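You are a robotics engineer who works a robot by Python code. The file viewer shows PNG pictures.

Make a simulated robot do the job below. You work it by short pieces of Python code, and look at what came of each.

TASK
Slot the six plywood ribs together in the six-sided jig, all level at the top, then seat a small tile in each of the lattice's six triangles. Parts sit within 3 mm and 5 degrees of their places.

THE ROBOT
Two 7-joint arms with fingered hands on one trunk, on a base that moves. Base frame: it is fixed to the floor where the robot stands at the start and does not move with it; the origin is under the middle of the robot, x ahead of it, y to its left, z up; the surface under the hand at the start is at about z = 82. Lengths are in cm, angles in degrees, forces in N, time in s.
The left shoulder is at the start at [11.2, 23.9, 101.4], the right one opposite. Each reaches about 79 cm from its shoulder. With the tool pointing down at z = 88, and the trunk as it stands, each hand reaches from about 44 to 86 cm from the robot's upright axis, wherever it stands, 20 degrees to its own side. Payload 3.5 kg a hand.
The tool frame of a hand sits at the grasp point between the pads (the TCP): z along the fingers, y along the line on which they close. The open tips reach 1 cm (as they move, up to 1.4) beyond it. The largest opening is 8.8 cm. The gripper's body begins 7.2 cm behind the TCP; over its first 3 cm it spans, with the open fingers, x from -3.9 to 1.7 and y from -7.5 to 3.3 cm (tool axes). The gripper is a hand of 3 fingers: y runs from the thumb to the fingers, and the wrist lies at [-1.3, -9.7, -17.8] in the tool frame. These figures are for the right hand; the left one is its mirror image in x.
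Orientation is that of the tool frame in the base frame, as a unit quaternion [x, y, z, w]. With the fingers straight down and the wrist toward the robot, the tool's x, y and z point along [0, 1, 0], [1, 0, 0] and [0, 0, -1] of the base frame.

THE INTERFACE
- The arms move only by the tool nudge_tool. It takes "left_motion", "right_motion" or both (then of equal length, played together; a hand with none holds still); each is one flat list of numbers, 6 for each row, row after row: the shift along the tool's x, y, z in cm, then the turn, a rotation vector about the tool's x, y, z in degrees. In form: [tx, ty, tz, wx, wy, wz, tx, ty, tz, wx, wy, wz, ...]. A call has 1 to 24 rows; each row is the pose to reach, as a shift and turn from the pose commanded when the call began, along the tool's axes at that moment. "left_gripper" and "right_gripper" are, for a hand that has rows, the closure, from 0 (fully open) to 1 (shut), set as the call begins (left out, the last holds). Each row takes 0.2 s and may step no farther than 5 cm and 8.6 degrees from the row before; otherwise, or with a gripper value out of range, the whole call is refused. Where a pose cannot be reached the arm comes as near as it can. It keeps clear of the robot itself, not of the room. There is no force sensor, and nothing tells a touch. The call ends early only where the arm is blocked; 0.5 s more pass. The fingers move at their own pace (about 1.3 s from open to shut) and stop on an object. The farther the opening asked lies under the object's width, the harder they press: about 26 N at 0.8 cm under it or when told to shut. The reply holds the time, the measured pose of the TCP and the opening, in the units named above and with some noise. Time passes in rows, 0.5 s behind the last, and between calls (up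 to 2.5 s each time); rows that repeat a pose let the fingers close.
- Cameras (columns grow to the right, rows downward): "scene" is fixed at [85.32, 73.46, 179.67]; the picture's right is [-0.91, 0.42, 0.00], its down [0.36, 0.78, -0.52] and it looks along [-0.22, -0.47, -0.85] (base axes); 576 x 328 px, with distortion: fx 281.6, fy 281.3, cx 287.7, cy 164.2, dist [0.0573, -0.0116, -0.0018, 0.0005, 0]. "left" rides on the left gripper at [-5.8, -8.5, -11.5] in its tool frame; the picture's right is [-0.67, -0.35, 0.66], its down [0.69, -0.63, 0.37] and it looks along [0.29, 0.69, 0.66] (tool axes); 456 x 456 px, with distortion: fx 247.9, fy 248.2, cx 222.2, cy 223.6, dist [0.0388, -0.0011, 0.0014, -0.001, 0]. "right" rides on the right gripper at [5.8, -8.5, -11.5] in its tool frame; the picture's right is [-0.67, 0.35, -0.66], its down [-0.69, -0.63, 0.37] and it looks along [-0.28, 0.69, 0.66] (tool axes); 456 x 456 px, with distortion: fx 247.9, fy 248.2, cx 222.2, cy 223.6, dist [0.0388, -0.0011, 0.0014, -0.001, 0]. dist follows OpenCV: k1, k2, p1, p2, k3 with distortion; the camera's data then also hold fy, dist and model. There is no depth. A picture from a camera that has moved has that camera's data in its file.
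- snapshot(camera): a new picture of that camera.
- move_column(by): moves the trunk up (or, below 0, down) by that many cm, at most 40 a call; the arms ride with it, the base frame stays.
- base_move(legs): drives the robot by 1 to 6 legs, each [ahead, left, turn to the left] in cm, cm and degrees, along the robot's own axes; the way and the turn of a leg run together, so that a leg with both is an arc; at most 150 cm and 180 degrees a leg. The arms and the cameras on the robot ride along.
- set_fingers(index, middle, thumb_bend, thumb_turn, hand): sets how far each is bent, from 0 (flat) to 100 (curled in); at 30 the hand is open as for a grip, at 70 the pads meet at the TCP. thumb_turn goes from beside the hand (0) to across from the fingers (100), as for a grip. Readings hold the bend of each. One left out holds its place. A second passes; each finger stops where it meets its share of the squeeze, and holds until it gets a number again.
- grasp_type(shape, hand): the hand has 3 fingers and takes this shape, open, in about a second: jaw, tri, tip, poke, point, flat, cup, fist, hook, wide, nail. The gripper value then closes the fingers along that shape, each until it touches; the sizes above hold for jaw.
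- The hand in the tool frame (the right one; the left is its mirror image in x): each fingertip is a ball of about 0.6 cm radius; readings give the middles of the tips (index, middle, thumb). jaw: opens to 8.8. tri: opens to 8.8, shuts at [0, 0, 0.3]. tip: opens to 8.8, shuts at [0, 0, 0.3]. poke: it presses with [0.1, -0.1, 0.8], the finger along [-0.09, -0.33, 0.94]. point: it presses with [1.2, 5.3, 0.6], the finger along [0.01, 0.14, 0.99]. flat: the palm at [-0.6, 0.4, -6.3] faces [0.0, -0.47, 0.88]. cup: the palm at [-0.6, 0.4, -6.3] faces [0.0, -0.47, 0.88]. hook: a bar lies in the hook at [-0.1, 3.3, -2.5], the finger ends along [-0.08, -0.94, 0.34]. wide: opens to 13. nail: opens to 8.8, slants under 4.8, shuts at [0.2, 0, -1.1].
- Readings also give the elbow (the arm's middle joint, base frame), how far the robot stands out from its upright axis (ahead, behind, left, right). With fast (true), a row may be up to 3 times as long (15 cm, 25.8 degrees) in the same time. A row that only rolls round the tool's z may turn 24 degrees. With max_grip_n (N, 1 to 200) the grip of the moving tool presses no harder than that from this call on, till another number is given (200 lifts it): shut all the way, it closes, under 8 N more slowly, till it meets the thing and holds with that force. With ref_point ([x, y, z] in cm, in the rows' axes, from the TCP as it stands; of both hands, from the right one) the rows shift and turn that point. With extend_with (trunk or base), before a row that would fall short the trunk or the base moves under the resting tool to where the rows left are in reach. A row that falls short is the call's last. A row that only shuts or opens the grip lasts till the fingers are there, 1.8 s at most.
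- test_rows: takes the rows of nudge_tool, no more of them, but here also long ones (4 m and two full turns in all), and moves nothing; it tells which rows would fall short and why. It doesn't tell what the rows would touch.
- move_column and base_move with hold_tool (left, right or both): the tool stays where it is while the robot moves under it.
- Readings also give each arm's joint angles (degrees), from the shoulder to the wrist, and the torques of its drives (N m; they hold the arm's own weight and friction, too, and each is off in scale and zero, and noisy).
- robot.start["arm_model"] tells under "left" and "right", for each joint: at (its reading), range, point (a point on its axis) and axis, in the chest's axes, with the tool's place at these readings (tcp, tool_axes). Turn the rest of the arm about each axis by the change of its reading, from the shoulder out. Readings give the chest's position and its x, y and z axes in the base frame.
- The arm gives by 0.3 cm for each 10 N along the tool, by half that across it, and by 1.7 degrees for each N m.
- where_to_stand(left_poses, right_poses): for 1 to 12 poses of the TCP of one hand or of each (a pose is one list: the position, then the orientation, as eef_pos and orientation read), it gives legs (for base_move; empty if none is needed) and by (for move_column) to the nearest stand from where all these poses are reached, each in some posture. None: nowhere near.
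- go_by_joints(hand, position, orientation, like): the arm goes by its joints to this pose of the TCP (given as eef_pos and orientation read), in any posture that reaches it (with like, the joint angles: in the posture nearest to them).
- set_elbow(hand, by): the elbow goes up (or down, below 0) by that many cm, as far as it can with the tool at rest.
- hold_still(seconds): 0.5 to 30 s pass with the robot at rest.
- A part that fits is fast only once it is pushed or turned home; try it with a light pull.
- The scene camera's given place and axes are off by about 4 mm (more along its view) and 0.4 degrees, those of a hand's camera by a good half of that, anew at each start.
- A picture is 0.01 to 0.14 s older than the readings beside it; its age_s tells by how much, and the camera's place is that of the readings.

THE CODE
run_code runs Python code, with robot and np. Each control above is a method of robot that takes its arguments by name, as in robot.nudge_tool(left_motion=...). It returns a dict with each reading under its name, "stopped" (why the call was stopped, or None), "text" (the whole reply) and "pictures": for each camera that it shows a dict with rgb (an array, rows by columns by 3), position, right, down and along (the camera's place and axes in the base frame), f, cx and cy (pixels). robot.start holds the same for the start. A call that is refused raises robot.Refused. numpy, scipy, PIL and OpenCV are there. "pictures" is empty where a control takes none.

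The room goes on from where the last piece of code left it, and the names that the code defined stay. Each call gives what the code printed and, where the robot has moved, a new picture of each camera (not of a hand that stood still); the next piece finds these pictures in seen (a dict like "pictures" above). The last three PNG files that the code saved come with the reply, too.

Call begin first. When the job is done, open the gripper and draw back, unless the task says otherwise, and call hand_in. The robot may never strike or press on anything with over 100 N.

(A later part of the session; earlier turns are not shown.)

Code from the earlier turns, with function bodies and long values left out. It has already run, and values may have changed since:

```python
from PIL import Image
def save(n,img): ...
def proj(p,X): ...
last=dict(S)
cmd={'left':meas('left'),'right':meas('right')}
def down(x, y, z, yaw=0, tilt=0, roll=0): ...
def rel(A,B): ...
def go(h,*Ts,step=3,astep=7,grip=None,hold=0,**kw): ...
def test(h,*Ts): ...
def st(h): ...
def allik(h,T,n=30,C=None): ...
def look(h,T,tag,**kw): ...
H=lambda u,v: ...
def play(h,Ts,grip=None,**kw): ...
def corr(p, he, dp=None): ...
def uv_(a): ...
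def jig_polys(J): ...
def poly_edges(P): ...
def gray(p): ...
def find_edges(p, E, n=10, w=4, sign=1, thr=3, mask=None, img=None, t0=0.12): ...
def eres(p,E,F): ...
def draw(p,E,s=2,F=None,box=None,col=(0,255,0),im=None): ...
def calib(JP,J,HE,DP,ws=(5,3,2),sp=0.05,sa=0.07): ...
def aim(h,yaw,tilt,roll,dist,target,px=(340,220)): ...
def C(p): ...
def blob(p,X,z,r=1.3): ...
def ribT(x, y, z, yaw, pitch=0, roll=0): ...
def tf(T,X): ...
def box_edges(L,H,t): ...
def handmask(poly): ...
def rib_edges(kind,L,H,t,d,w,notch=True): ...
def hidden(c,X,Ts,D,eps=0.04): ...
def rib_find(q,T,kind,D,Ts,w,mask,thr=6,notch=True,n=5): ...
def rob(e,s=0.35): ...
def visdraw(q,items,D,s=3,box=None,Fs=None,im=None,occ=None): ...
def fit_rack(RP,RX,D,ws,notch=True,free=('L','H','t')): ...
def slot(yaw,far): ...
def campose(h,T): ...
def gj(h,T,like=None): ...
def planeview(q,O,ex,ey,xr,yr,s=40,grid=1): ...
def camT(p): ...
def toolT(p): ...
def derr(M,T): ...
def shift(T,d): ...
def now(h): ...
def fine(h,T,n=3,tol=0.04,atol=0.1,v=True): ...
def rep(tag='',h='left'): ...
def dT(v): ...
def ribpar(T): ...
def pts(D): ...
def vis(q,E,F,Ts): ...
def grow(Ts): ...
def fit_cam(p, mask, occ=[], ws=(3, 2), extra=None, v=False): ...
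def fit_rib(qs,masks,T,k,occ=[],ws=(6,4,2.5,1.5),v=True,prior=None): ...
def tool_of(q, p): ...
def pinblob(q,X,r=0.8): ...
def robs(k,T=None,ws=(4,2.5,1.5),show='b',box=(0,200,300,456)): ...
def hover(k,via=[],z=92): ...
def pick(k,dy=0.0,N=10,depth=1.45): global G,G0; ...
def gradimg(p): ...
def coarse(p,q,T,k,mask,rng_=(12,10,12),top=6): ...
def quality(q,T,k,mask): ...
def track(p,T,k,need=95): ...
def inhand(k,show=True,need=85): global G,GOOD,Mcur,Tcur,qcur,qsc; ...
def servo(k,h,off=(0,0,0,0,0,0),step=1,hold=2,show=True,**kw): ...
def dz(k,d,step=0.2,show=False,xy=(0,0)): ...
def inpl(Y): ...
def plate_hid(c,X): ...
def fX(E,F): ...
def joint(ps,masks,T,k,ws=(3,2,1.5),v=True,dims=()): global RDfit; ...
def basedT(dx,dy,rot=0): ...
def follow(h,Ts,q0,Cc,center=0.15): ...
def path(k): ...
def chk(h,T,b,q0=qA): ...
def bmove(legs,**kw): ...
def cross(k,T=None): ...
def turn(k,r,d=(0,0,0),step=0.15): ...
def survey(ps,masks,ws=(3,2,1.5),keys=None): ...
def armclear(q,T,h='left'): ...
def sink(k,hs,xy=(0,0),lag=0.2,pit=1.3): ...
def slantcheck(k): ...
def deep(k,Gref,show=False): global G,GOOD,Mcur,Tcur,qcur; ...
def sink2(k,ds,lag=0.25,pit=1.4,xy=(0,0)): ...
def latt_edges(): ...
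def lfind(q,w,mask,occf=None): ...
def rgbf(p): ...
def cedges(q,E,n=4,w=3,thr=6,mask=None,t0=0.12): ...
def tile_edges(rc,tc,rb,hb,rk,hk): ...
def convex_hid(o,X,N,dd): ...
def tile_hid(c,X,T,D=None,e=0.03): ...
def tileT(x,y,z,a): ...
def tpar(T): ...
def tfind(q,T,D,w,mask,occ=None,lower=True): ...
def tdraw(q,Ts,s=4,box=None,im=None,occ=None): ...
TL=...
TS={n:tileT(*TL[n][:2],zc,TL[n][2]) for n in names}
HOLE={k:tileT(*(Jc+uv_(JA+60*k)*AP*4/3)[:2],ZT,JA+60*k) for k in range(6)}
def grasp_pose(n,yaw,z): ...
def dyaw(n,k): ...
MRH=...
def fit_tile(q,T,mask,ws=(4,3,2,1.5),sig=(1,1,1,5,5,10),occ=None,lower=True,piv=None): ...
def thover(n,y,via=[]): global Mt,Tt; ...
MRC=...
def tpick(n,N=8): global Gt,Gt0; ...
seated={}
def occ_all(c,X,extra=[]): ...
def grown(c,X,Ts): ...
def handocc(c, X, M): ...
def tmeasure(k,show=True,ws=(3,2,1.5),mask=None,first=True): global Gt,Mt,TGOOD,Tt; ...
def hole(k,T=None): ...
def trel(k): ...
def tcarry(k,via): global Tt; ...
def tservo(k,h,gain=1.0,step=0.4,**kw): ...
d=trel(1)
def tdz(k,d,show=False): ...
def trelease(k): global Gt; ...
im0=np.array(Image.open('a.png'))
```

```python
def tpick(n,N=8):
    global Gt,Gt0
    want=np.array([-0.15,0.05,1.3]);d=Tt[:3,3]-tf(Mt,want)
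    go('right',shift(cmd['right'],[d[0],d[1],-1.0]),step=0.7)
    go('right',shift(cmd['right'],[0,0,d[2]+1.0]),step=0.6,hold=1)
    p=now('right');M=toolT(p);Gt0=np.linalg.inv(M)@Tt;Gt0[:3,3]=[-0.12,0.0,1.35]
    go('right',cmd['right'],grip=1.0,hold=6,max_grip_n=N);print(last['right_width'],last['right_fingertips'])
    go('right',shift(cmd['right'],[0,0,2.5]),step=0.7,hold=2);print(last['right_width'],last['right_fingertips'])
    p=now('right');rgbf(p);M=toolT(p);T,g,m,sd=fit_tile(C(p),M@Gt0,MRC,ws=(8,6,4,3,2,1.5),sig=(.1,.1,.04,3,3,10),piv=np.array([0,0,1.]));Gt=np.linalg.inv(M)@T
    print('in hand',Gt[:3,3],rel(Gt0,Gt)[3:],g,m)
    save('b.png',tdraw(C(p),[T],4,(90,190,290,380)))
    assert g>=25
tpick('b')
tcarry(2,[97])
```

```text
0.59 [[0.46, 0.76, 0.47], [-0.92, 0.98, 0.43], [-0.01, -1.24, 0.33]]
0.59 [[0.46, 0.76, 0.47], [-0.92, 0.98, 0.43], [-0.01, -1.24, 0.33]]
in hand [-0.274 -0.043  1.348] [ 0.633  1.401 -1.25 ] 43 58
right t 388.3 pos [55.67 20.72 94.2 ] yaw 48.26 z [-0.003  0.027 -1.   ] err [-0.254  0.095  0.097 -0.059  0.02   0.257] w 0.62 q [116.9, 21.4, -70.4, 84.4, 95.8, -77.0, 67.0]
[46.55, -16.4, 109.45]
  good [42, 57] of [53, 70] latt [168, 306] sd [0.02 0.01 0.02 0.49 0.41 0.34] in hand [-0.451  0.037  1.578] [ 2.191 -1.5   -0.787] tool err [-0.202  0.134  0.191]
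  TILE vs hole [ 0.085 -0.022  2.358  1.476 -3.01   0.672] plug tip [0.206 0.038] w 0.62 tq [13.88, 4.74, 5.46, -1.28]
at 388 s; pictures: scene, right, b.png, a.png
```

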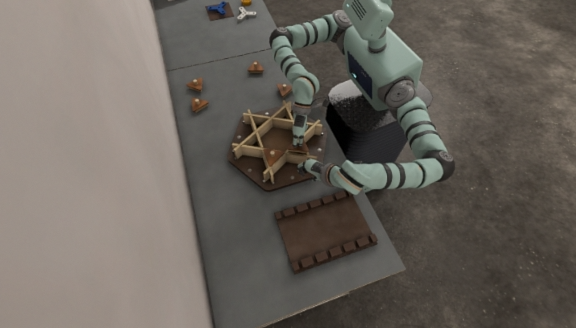

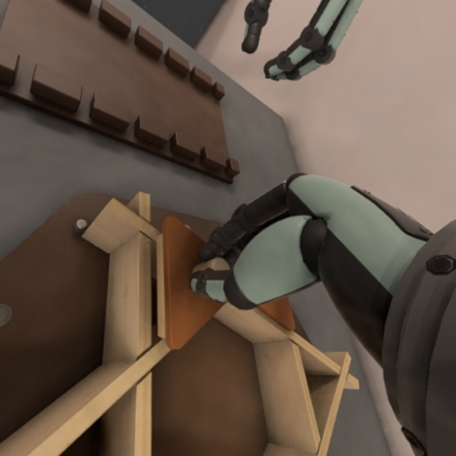

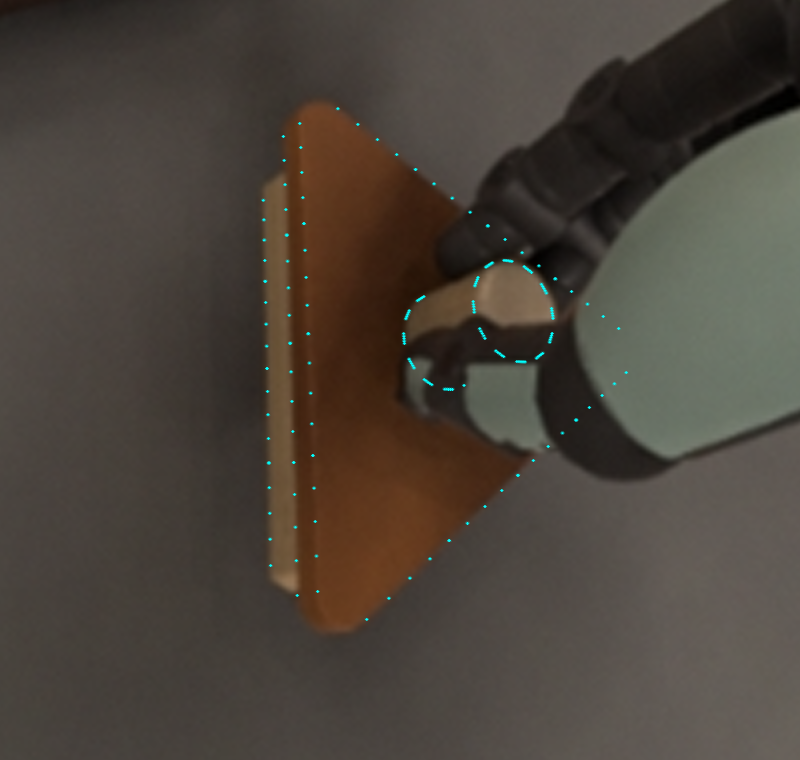

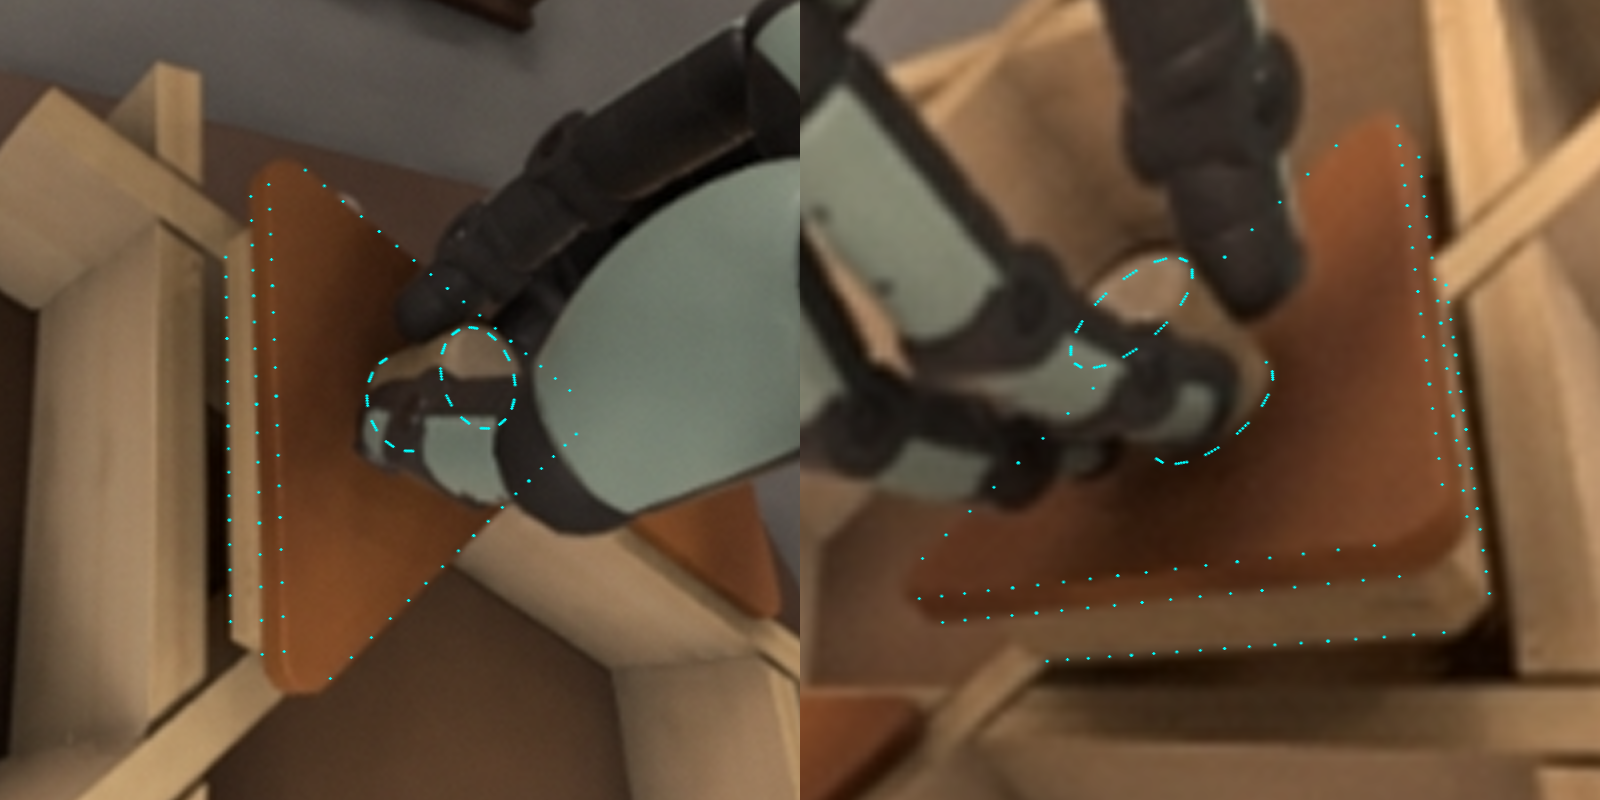

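```python
def talign(k,n=4):
    for i in range(n):
        d=trel(k);tip=tf(np.linalg.inv(hole(k))@Tt,[0,0,-2.3])[:2]
        if d[2]<2.2 and abs(d[5])<1.3 and np.hypot(*tip)<0.11 and np.hypot(*d[3:5])<2.5: return True
        assert TGOOD
        Td=hole(k)@dT(np.array([0,0,2.03,d[3]*.4,d[4]*.4,d[5]*.1]));Td=shift(Td,-np.r_[(tf(Td,[0,0,-2.3])-HOLE[k][:3,3])[:2],0])
        Td=shift(Td,hole(k)[:3,:3]@np.r_[tip*0.15,0])
        go('right',Td@np.linalg.inv(Tt)@cmd['right'],step=0.4,astep=1.5,hold=2);tmeasure(k,show=False)
    return False
if talign(2): tdz(2,0.7,True)
```

```text
good [39, 66] of [50, 80] latt [171, 299] sd [0.02 0.01 0.02 0.45 0.42 0.31] in hand [-0.476  0.054  1.499] [ 1.85  -0.615  0.42 ] tool err [-0.156  0.211  0.133]
  TILE vs hole [ 0.014 -0.115  2.06   0.169 -0.475  0.994] plug tip [ 0.033 -0.108] w 0.77 tq [14.21, 4.3, 5.52, -1.28]
  good [42, 67] of [53, 81] latt [164, 300] sd [0.02 0.01 0.02 0.44 0.41 0.29] in hand [-0.484  0.066  1.503] [ 1.849 -0.519  0.844] tool err [-0.163  0.112  0.092]
  TILE vs hole [-0.102  0.021  1.987  0.324  0.287  0.93 ] plug tip [-0.114  0.034] w 0.78 tq [14.24, 4.38, 5.41, -1.44]
  good [38, 57] of [55, 67] latt [166, 294] sd [0.02 0.01 0.02 0.51 0.38 0.33] in hand [-0.479  0.067  1.506] [ 0.384 -0.85   3.283] tool err [-0.148  0.107  0.056]
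  TILE vs hole [-0.018 -0.014  1.991 -1.53  -0.286  2.385] plug tip [-0.005 -0.075] w 0.75 tq [14.05, 4.4, 5.42, -1.29]
  good [36, 67] of [59, 78] latt [163, 298] sd [0.02 0.01 0.02 0.43 0.38 0.28] in hand [-0.481  0.076  1.521] [ 0.144 -0.787  3.468] tool err [-0.119  0.191  0.09 ]
  TILE vs hole [ 0.059 -0.051  2.048 -0.915 -0.09   0.444] plug tip [ 0.062 -0.088] w 0.75 tq [14.22, 4.41, 5.45, -1.15]
at 392 s; pictures: scene, right
```

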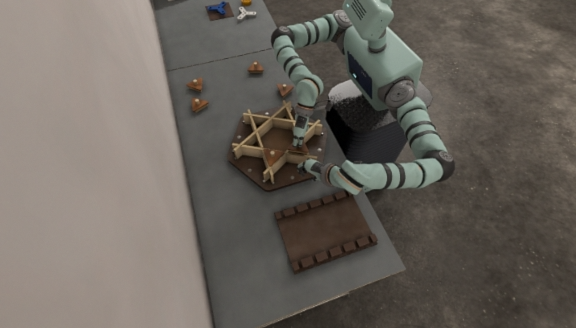

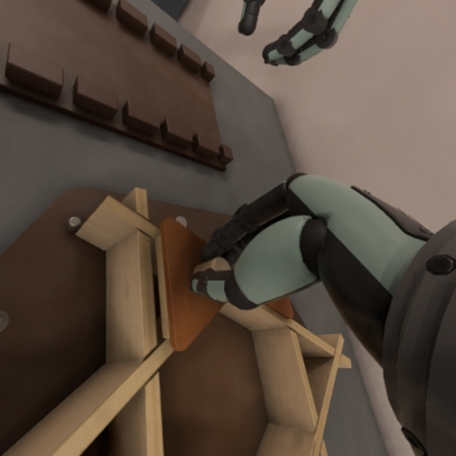

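```python
def tinsert(k):
    for d in(0.7,0.7):
        h0=trel(k)[2];tdz(k,d,True);r=trel(k)
        if r[2]-(h0-d)>0.25 or np.hypot(*r[3:5])>5: print('HALT');return False
    tq=last['right_joint torques'][0];tdz(k,trel(k)[2]+0.22,True)
    print('torque drop',tq-last['right_joint torques'][0]);return abs(trel(k)[2])<0.17
print(tinsert(2))
```

```text
good [29, 38] of [43, 58] latt [162, 298] sd [0.02 0.02 0.03 0.78 0.53 0.44] in hand [-0.452  0.042  1.461] [ 1.22  -0.94   3.399] tool err [-0.15   0.129  0.002]
  TILE vs hole [ 0.031  0.045  1.32   0.165 -0.24   0.392] plug tip [0.04  0.051] w 0.75 tq [13.95, 4.85, 5.45, -1.21]
  good [20, 33] of [37, 46] latt [158, 301] sd [0.02 0.02 0.03 0.96 0.69 0.52] in hand [-0.455  0.018  1.41 ] [ 0.255 -1.088  3.561] tool err [-0.051  0.134  0.074]
  TILE vs hole [-0.015 -0.024  0.742 -0.757 -0.397  0.569] plug tip [ 0.001 -0.055] w 0.75 tq [14.4, 4.13, 5.37, -1.32]
  good [32, 27] of [43, 43] latt [144, 303] sd [0.02 0.02 0.04 1.06 0.73 0.52] in hand [-0.474 -0.003  1.208] [-1.789 -0.583  3.946] tool err [-0.17   0.154  0.226]
  TILE vs hole [ 0.028  0.091  0.135 -2.902  0.23   0.944] plug tip [ 0.02  -0.026] w 0.74 tq [12.04, 3.48, 4.15, -0.96]
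torque drop 2.360000000000001
True
at 396 s; pictures: scene, right, a.png
```

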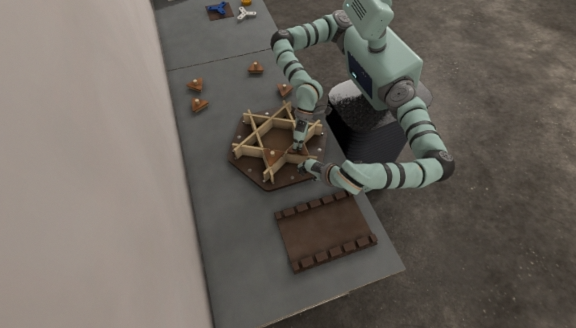

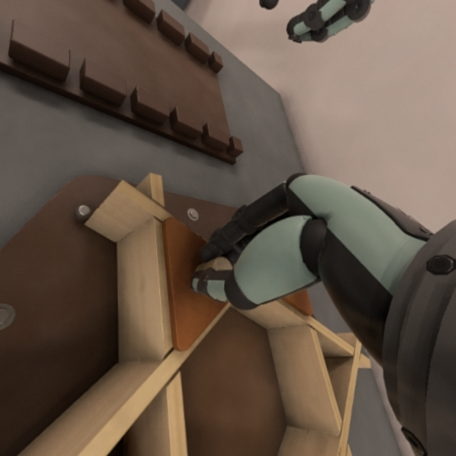

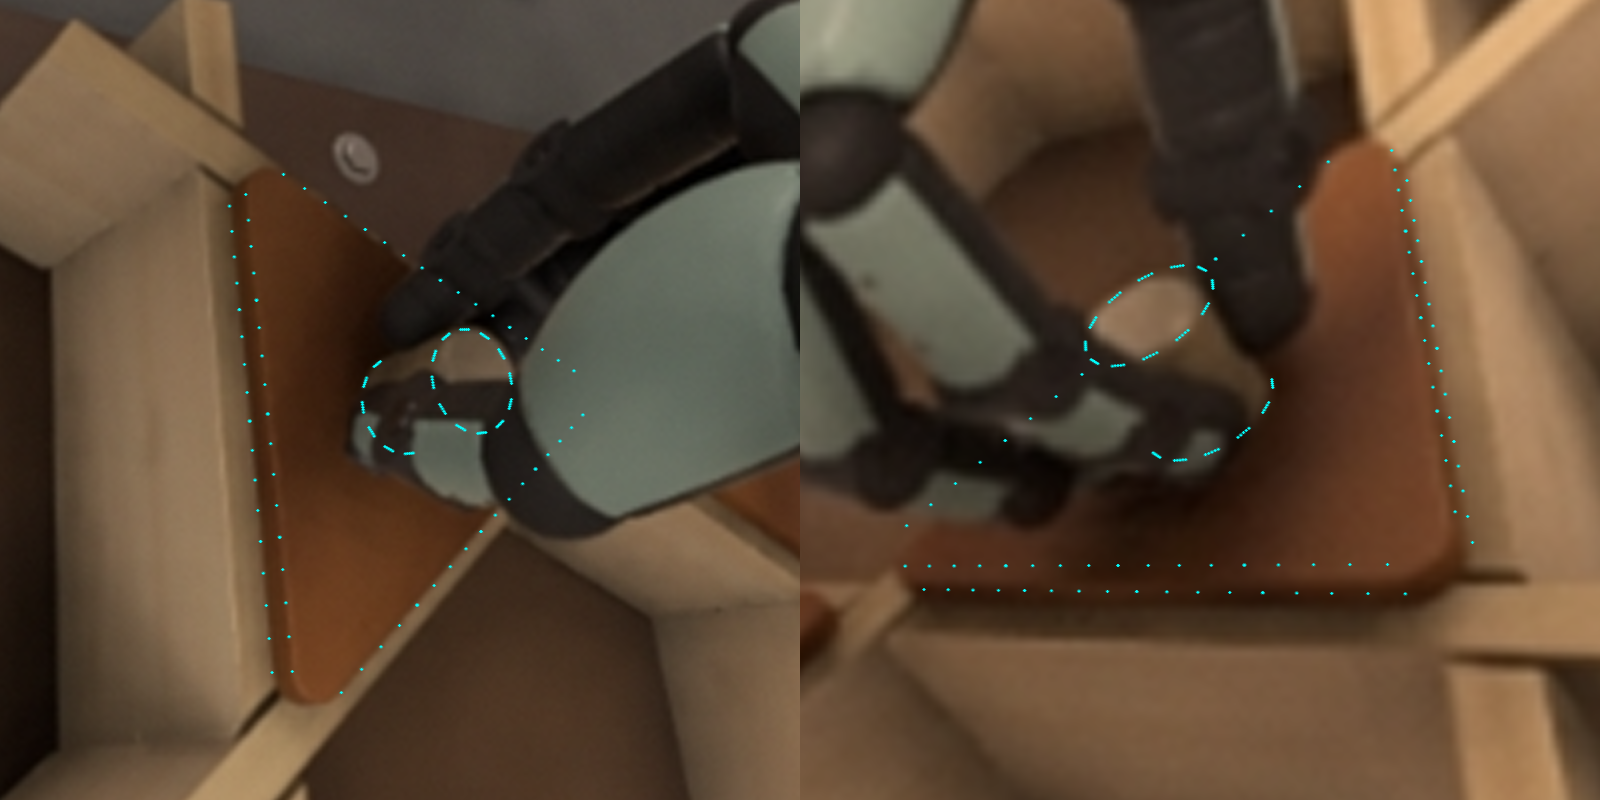

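```python
trelease(2)
save('b.png',np.array(Image.open('a.png')))
thover('e',15,[down(62,-10,97.5,25),down(75,-30,95,15)])
```

```text
good [56, 46] of [75, 75] latt [169, 301] sd [0.02 0.02 0.02 0.55 0.56 0.42] in hand [-0.395 -0.018  5.195] [ 1.654 -0.934  2.374] tool err [-0.172  0.099  0.074]
  TILE vs hole [ 0.003  0.083  0.145  0.514 -0.225 -0.588] plug tip [0.012 0.103] w 3.41 tq [13.46, 4.9, 5.22, -1.61]
right hand would fall short: row 3 (row 3: the arm is stretched; short by 0.4 cm and 0.0 degrees; another posture of the arm reaches the last pose; with extend_with the robot looks for a place from which the rows are in reach)
right fingertips at the last pose, as now bent (base frame): [[84.0, -34.3, 88.7], [84.3, -35.9, 88.7], [79.5, -36.2, 88.8]]
Traceback (most recent call last):
  File "code110", line 4, in <module>
    thover('e',15,[down(62,-10,97.5,25),down(75,-30,95,15)])
    ~~~~~~^^^^^^^^^^^^^^^^^^^^^^^^^^^^^^^^^^^^^^^^^^^^^^^^^^
  File "code99", line 17, in thover
    if 'every row' not in t: print(t);raise RuntimeError('reach')
                                      ^^^^^^^^^^^^^^^^^^^^^^^^^^^
RuntimeError: reach
at 400 s; pictures: scene, right, a.png, b.png
```

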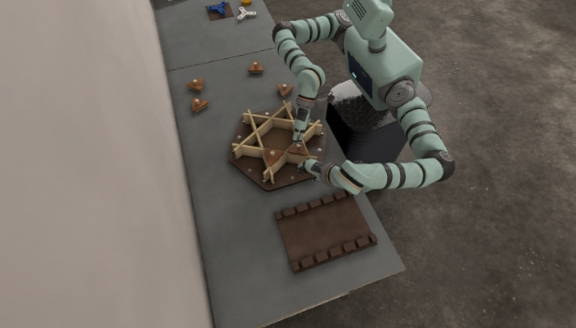

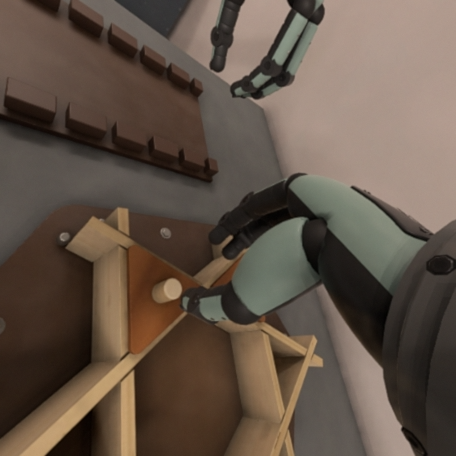

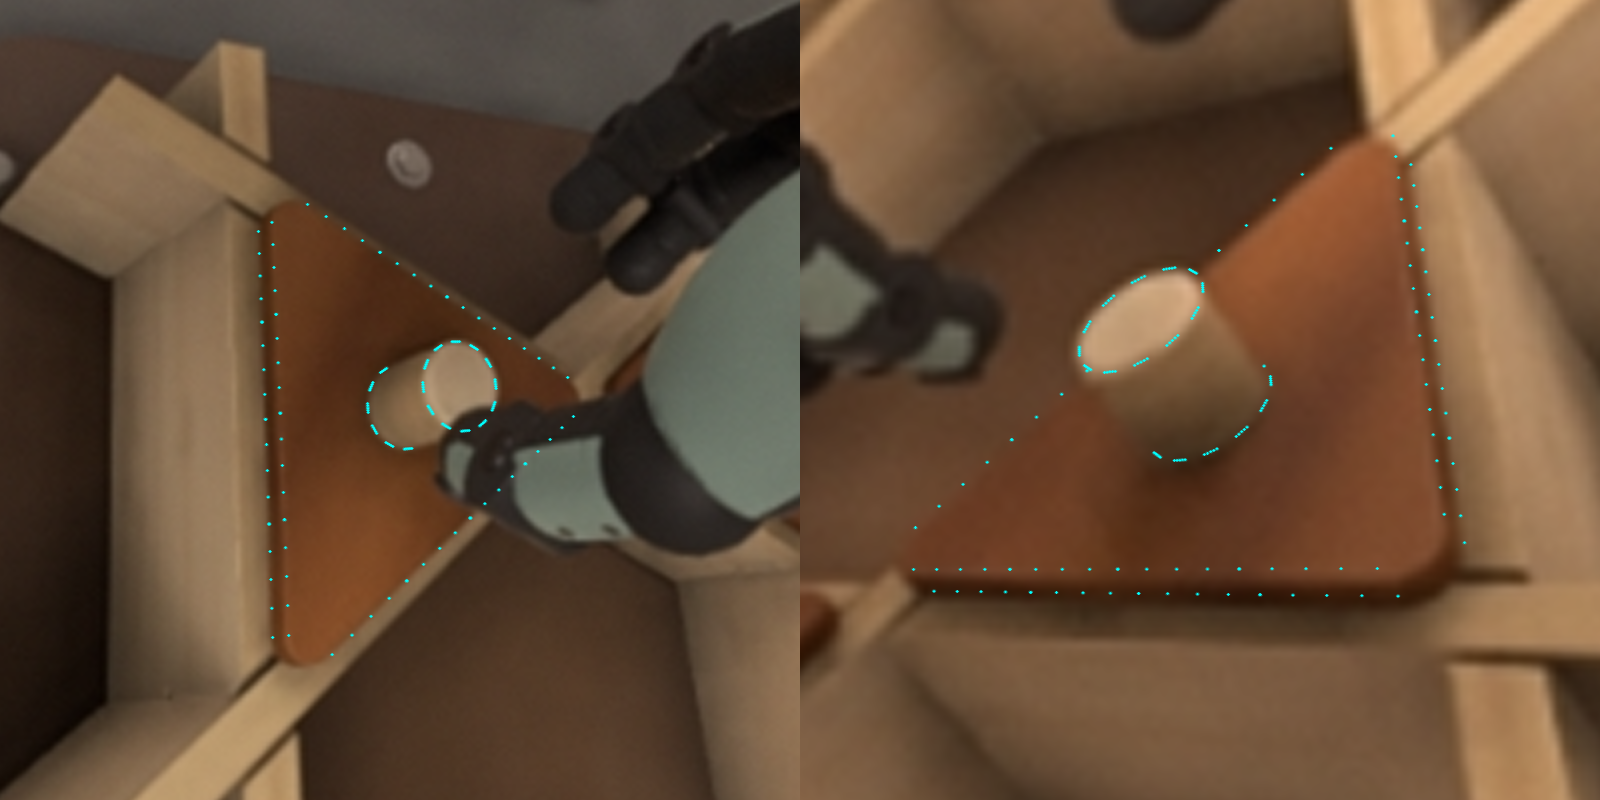

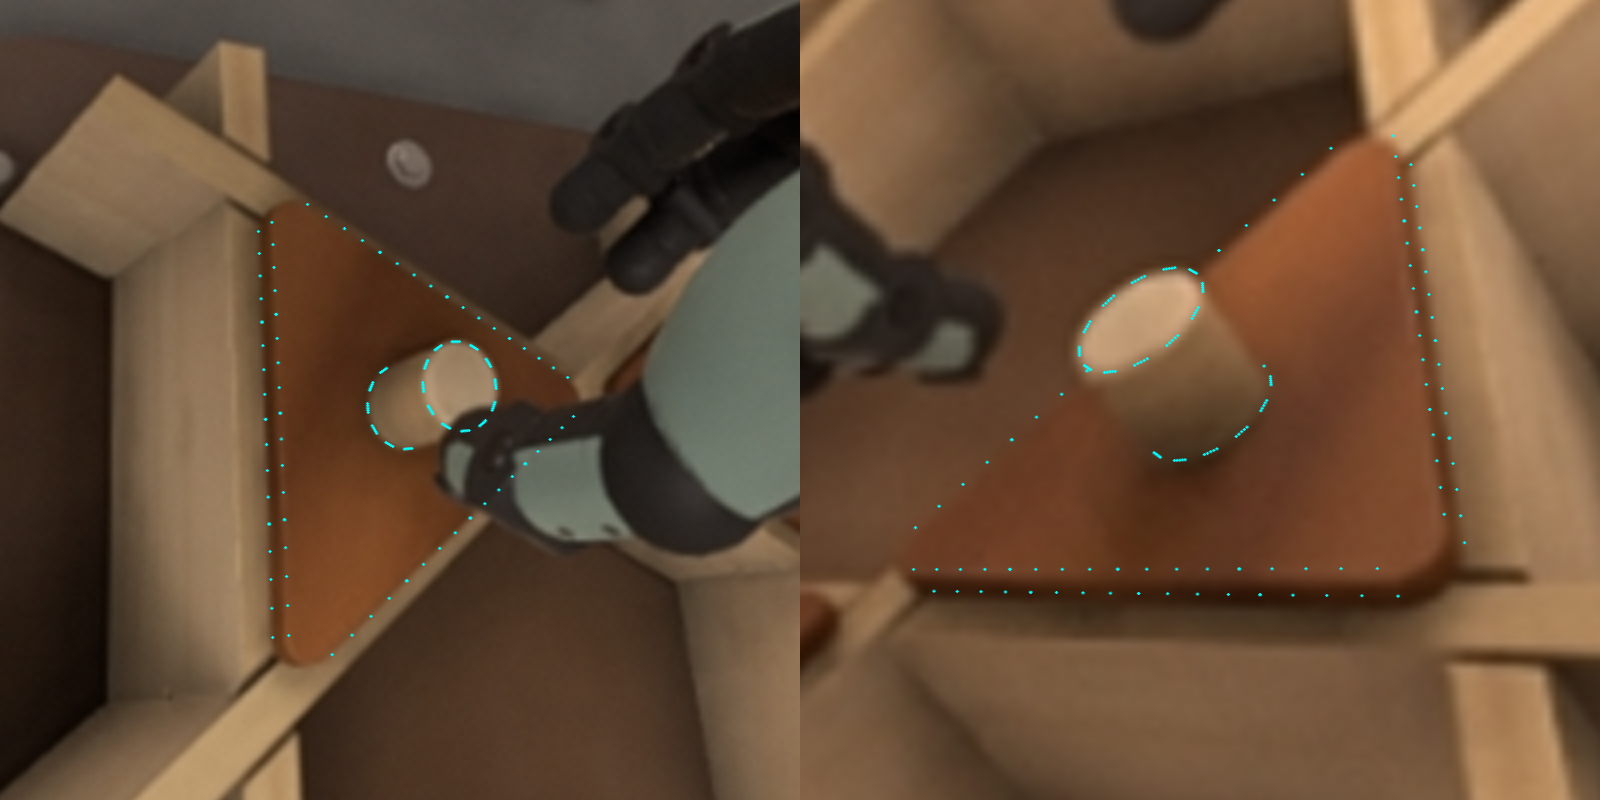

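```python
def thover(n,y,via=[],z1=91):
    global Tt,Mt
    L=via+[grasp_pose(n,y,z1),grasp_pose(n,y,89.0)]
    t=test('right',*L)
    if 'every row' not in t: print(t);raise RuntimeError('reach')
    go('right',*L,grip=0.6,hold=2);st('right');p=now('right');rgbf(p);q=C(p);Mt=toolT(p)
    Tt,g,m,sd=fit_tile(q,TS[n],MRH,sig=(1,1,.1,.1,.1,5));print(tpar(Tt),tpar(TS[n]),g,m,sd,'tool err',derr(Mt,cmd['right']))
    assert g>45
    u=proj(q,Tt[None,:3,3])[0].astype(int);save('a.png',tdraw(q,[Tt],4,(max(0,u[0]-110),max(0,u[1]-110),u[0]+110,u[1]+110)))
y=-15
print(test('right',down(62,-10,97.5,15),down(75,-30,93,y),grasp_pose('e',y,91),grasp_pose('e',y,85.7),grasp_pose('e',y,91),down(75,-20,97,y),down(70.7,10,97,y+13),down(70.7,10,91.6,y+13)))
thover('e',y,[down(62,-10,97.5,15),down(75,-30,93,y)])
```

```text
every row is in reach
right fingertips at the last pose, as now bent (base frame): [[73.0, 10.6, 91.4], [72.8, 9.0, 91.4], [68.2, 10.2, 91.5]]
right t 407.2 pos [ 81.85 -35.54  89.22] yaw -14.54 z [ 0.001 -0.004 -1.   ] err [-0.096  0.101  0.22  -0.252 -0.049  0.459] w 3.45 q [99.9, 56.9, -71.8, 44.5, 95.3, -70.2, 47.5]
[ 81.879 -35.852  84.435 101.53   -0.013  -0.01 ] [ 81.955 -35.799  84.42  101.519   0.      0.   ] 77 100 [0.026 0.017 0.051 0.098 0.099 0.264] tool err [-0.102 -0.067  0.011 -0.073 -0.017  0.399]
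at 407 s; pictures: scene, right, a.png
```

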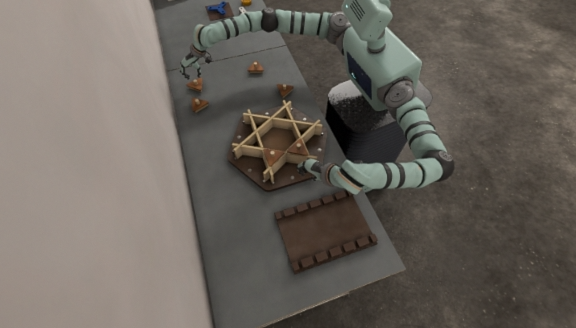

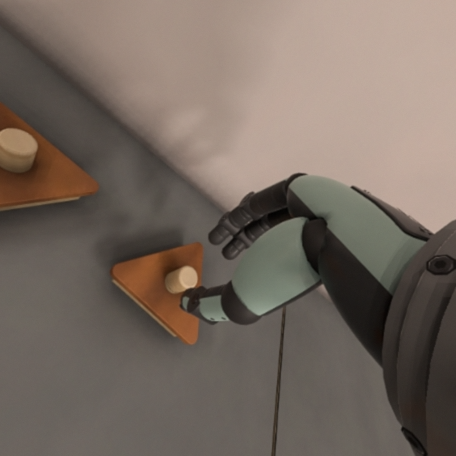

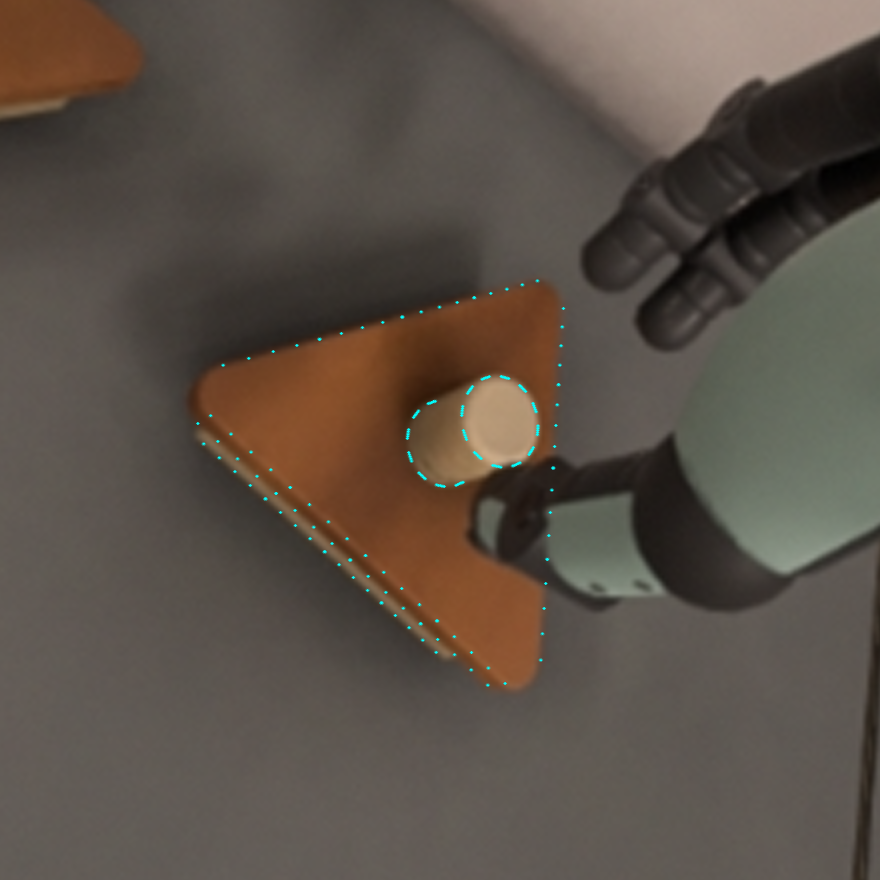

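```python
tpick('e')
tcarry(0,[91,down(75,-20,97,-12)])
ok=talign(0);print(ok)
```

```text
0.68 [[0.5, 1.03, 0.32], [-0.94, 0.89, 0.4], [0.12, -1.16, 0.26]]
0.67 [[0.5, 1.03, 0.32], [-0.94, 0.89, 0.4], [0.12, -1.16, 0.26]]
in hand [-0.088  0.018  1.34 ] [-1.193 -1.401 -0.223] 39 58
right t 420.0 pos [70.49 10.04 94.27] yaw -1.30 z [-0.009 -0.034 -0.999] err [-0.234 -0.057  0.184 -0.059 -0.012  0.226] w 0.8 q [119.6, 19.7, -78.5, 59.1, 96.9, -94.8, 96.6]
[45.64, -15.08, 110.48]
  good [41, 73] of [59, 98] latt [111, 394] sd [0.03 0.02 0.03 0.51 0.58 0.39] in hand [-0.107  0.054  1.387] [ 0.899 -4.329  1.299] tool err [-0.231  0.044  0.082]
  TILE vs hole [ 0.1    0.166  2.435  2.02  -2.938  1.764] plug tip [0.217 0.249] w 0.8 tq [16.11, 4.99, 4.26, -1.58]
  good [39, 77] of [62, 94] latt [100, 375] sd [0.03 0.02 0.03 0.5  0.57 0.36] in hand [-0.116  0.029  1.352] [ 0.224 -3.823  0.325] tool err [-0.154  0.14  -0.041]
  TILE vs hole [ 0.043 -0.075  1.95   0.163 -0.824 -0.867] plug tip [ 0.076 -0.068] w 0.77 tq [15.65, 5.67, 4.23, -1.38]
True
at 421 s; pictures: scene, right, b.png, a.png
```

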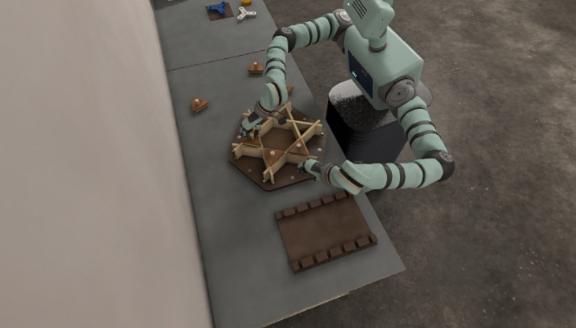

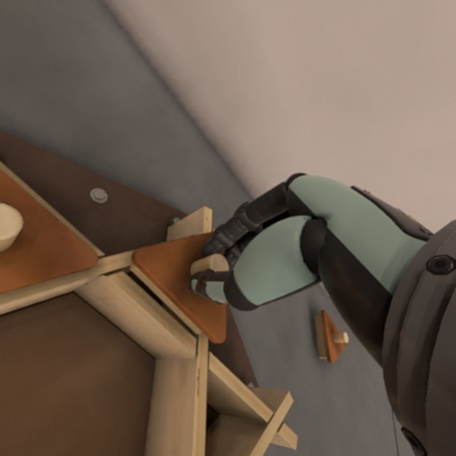

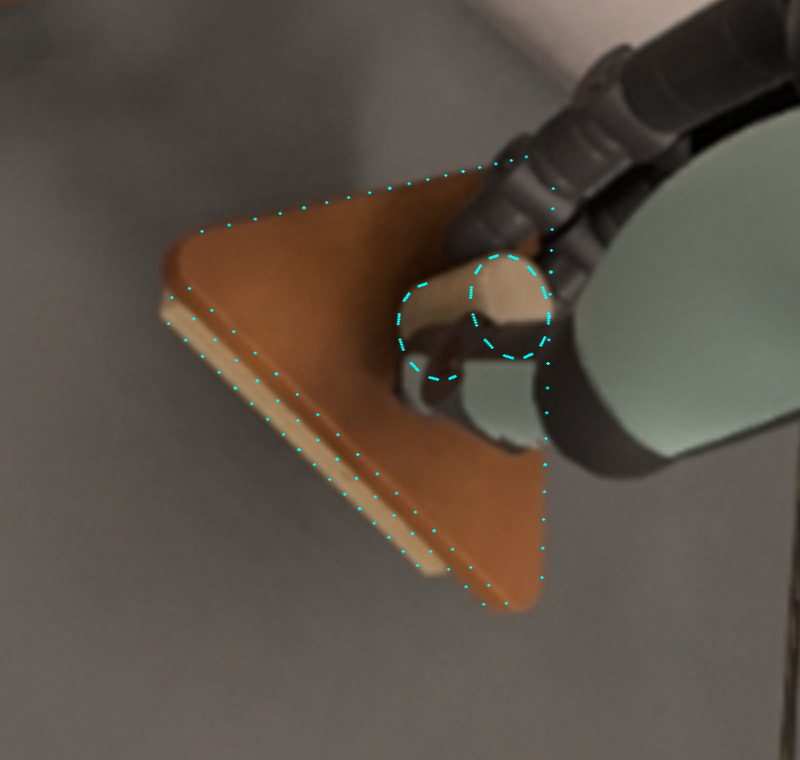

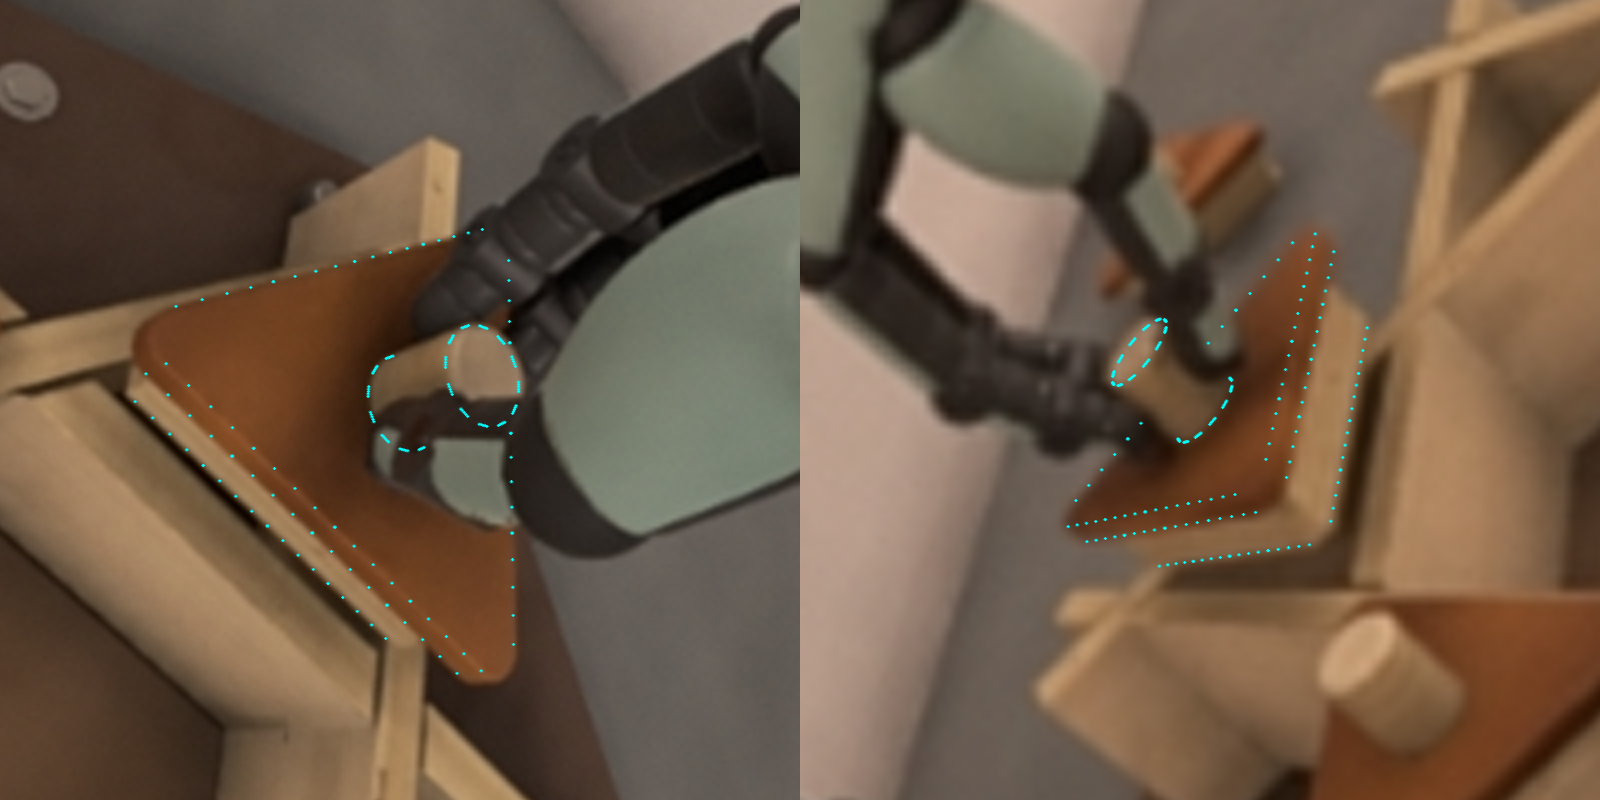

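```python
ok=tinsert(0);print(ok)
if ok:
    save('b.png',np.array(Image.open('a.png')));trelease(0)
```

```text
good [32, 60] of [48, 72] latt [100, 376] sd [0.04 0.02 0.03 0.88 0.76 0.43] in hand [-0.12   0.009  1.331] [ 0.812 -4.411  0.79 ] tool err [-0.179  0.157  0.026]
  TILE vs hole [ 0.075 -0.04   1.338  0.796 -1.402 -0.323] plug tip [ 0.131 -0.008] w 0.77 tq [15.66, 5.52, 4.22, -1.34]
  good [35, 40] of [42, 64] latt [96, 371] sd [0.05 0.03 0.04 1.09 1.14 0.48] in hand [-0.014 -0.104  1.262] [ 0.815 -3.385  0.466] tool err [-0.101  0.044 -0.053]
  TILE vs hole [ 0.09  -0.012  0.619  0.801 -0.357 -0.758] plug tip [0.105 0.02 ] w 0.77 tq [15.86, 5.49, 4.18, -1.34]
  good [38, 44] of [40, 59] latt [99, 358] sd [0.04 0.02 0.04 0.96 0.99 0.43] in hand [-0.086  0.005  1.18 ] [-3.532  0.81   0.376] tool err [-0.061  0.058  0.208]
  TILE vs hole [-0.024 -0.119  0.13  -3.585  3.913 -0.696] plug tip [-0.182 -0.262] w 0.7 tq [14.13, 3.59, 3.5, -1.46]
torque drop 1.7299999999999986
True
  good [60, 60] of [86, 83] latt [117, 359] sd [0.03 0.02 0.04 0.67 0.54 0.48] in hand [ 0.132 -0.072  5.243] [-0.117 -3.09   0.206] tool err [-0.073 -0.004  0.058]
  TILE vs hole [-0.063 -0.114  0.06  -0.229 -0.108 -0.957] plug tip [-0.059 -0.123] w 3.36 tq [15.54, 5.04, 3.97, -1.72]
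at 430 s; pictures: scene, right, b.png, a.png
```

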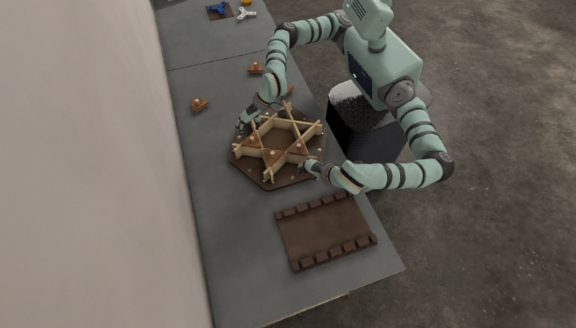

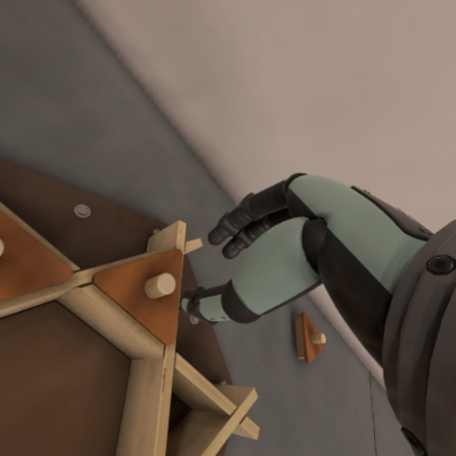

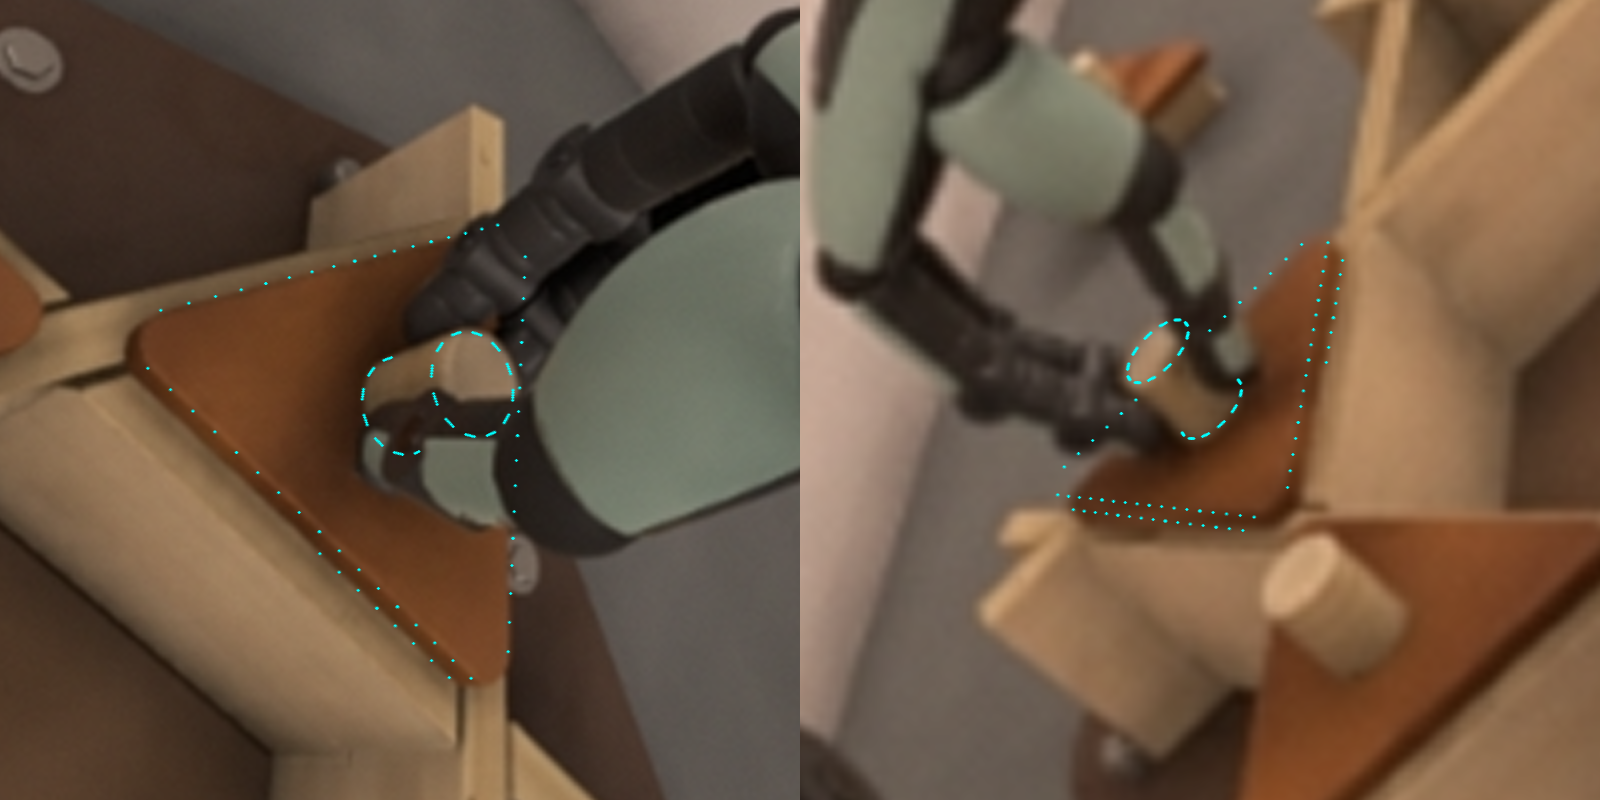

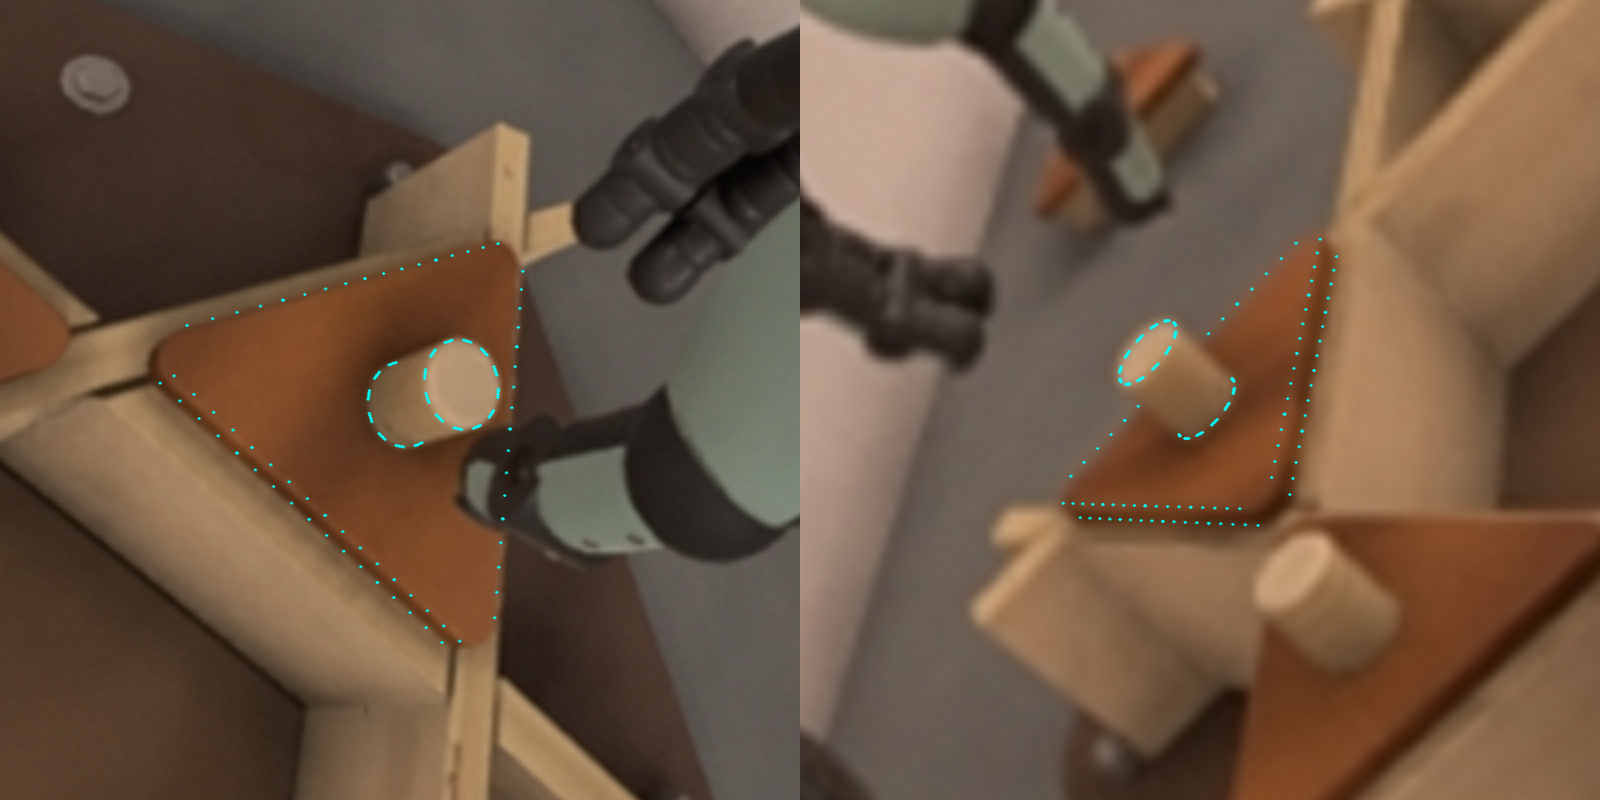

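```python
import inspect
print(TL if 'TL' in globals() else None)
print(HOLE)
print(st('right'))
```

```text
{'a': array([ 45.579, -16.062,  54.809]), 'b': array([ 64.599, -17.974,  82.689]), 'c': array([ 84.533, -23.704,  47.977]), 'd': array([ 65.311, -32.679,  59.193]), 'e': array([ 81.955, -35.799, 101.519]), 'f': array([ 52.246, -35.425,   5.731])}
{0: array([[ 0.995,  0.098,  0.   , 70.728],
       [-0.098,  0.995, -0.   ,  9.965],
       [-0.   ,  0.   ,  1.   , 90.35 ],
       [ 0.   ,  0.   ,  0.   ,  1.   ]]), 1: array([[ 0.582, -0.813,  0.   , 66.438],
       [ 0.813,  0.582,  0.   , 19.43 ],
       [ 0.   ,  0.   ,  1.   , 90.35 ],
       [ 0.   ,  0.   ,  0.   ,  1.   ]]), 2: array([[-0.413, -0.911,  0.   , 56.096],
       [ 0.911, -0.413,  0.   , 20.448],
       [ 0.   ,  0.   ,  1.   , 90.35 ],
       [ 0.   ,  0.   ,  0.   ,  1.   ]]), 3: array([[-0.995, -0.098,  0.   , 50.044],
       [ 0.098, -0.995,  0.   , 12.   ],
       [ 0.   ,  0.   ,  1.   , 90.35 ],
       [ 0.   ,  0.   ,  0.   ,  1.   ]]), 4: array([[-0.582,  0.813,  0.   , 54.333],
       [-0.813, -0.582,  0.   ,  2.535],
       [ 0.   ,  0.   ,  1.   , 90.35 ],
       [ 0.   ,  0.   ,  0.   ,  1.   ]]), 5: array([[ 0.413,  0.911,  0.   , 64.675],
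       [-0.911,  0.413,  0.   ,  1.517],
       [ 0.   ,  0.   ,  1.   , 90.35 ],
       [ 0.   ,  0.   ,  0.   ,  1.   ]])}
right t 429.5 pos [70.68 10.01 97.6 ] yaw -2.97 z [ 0.02  -0.05  -0.999] err [-0.201 -0.07   0.1    0.136  0.093  0.144] w 3.36 q [124.4, 19.3, -79.3, 56.2, 100.2, -97.5, 96.8]
None
at 430 s; pictures: none, as the robot has not moved
```

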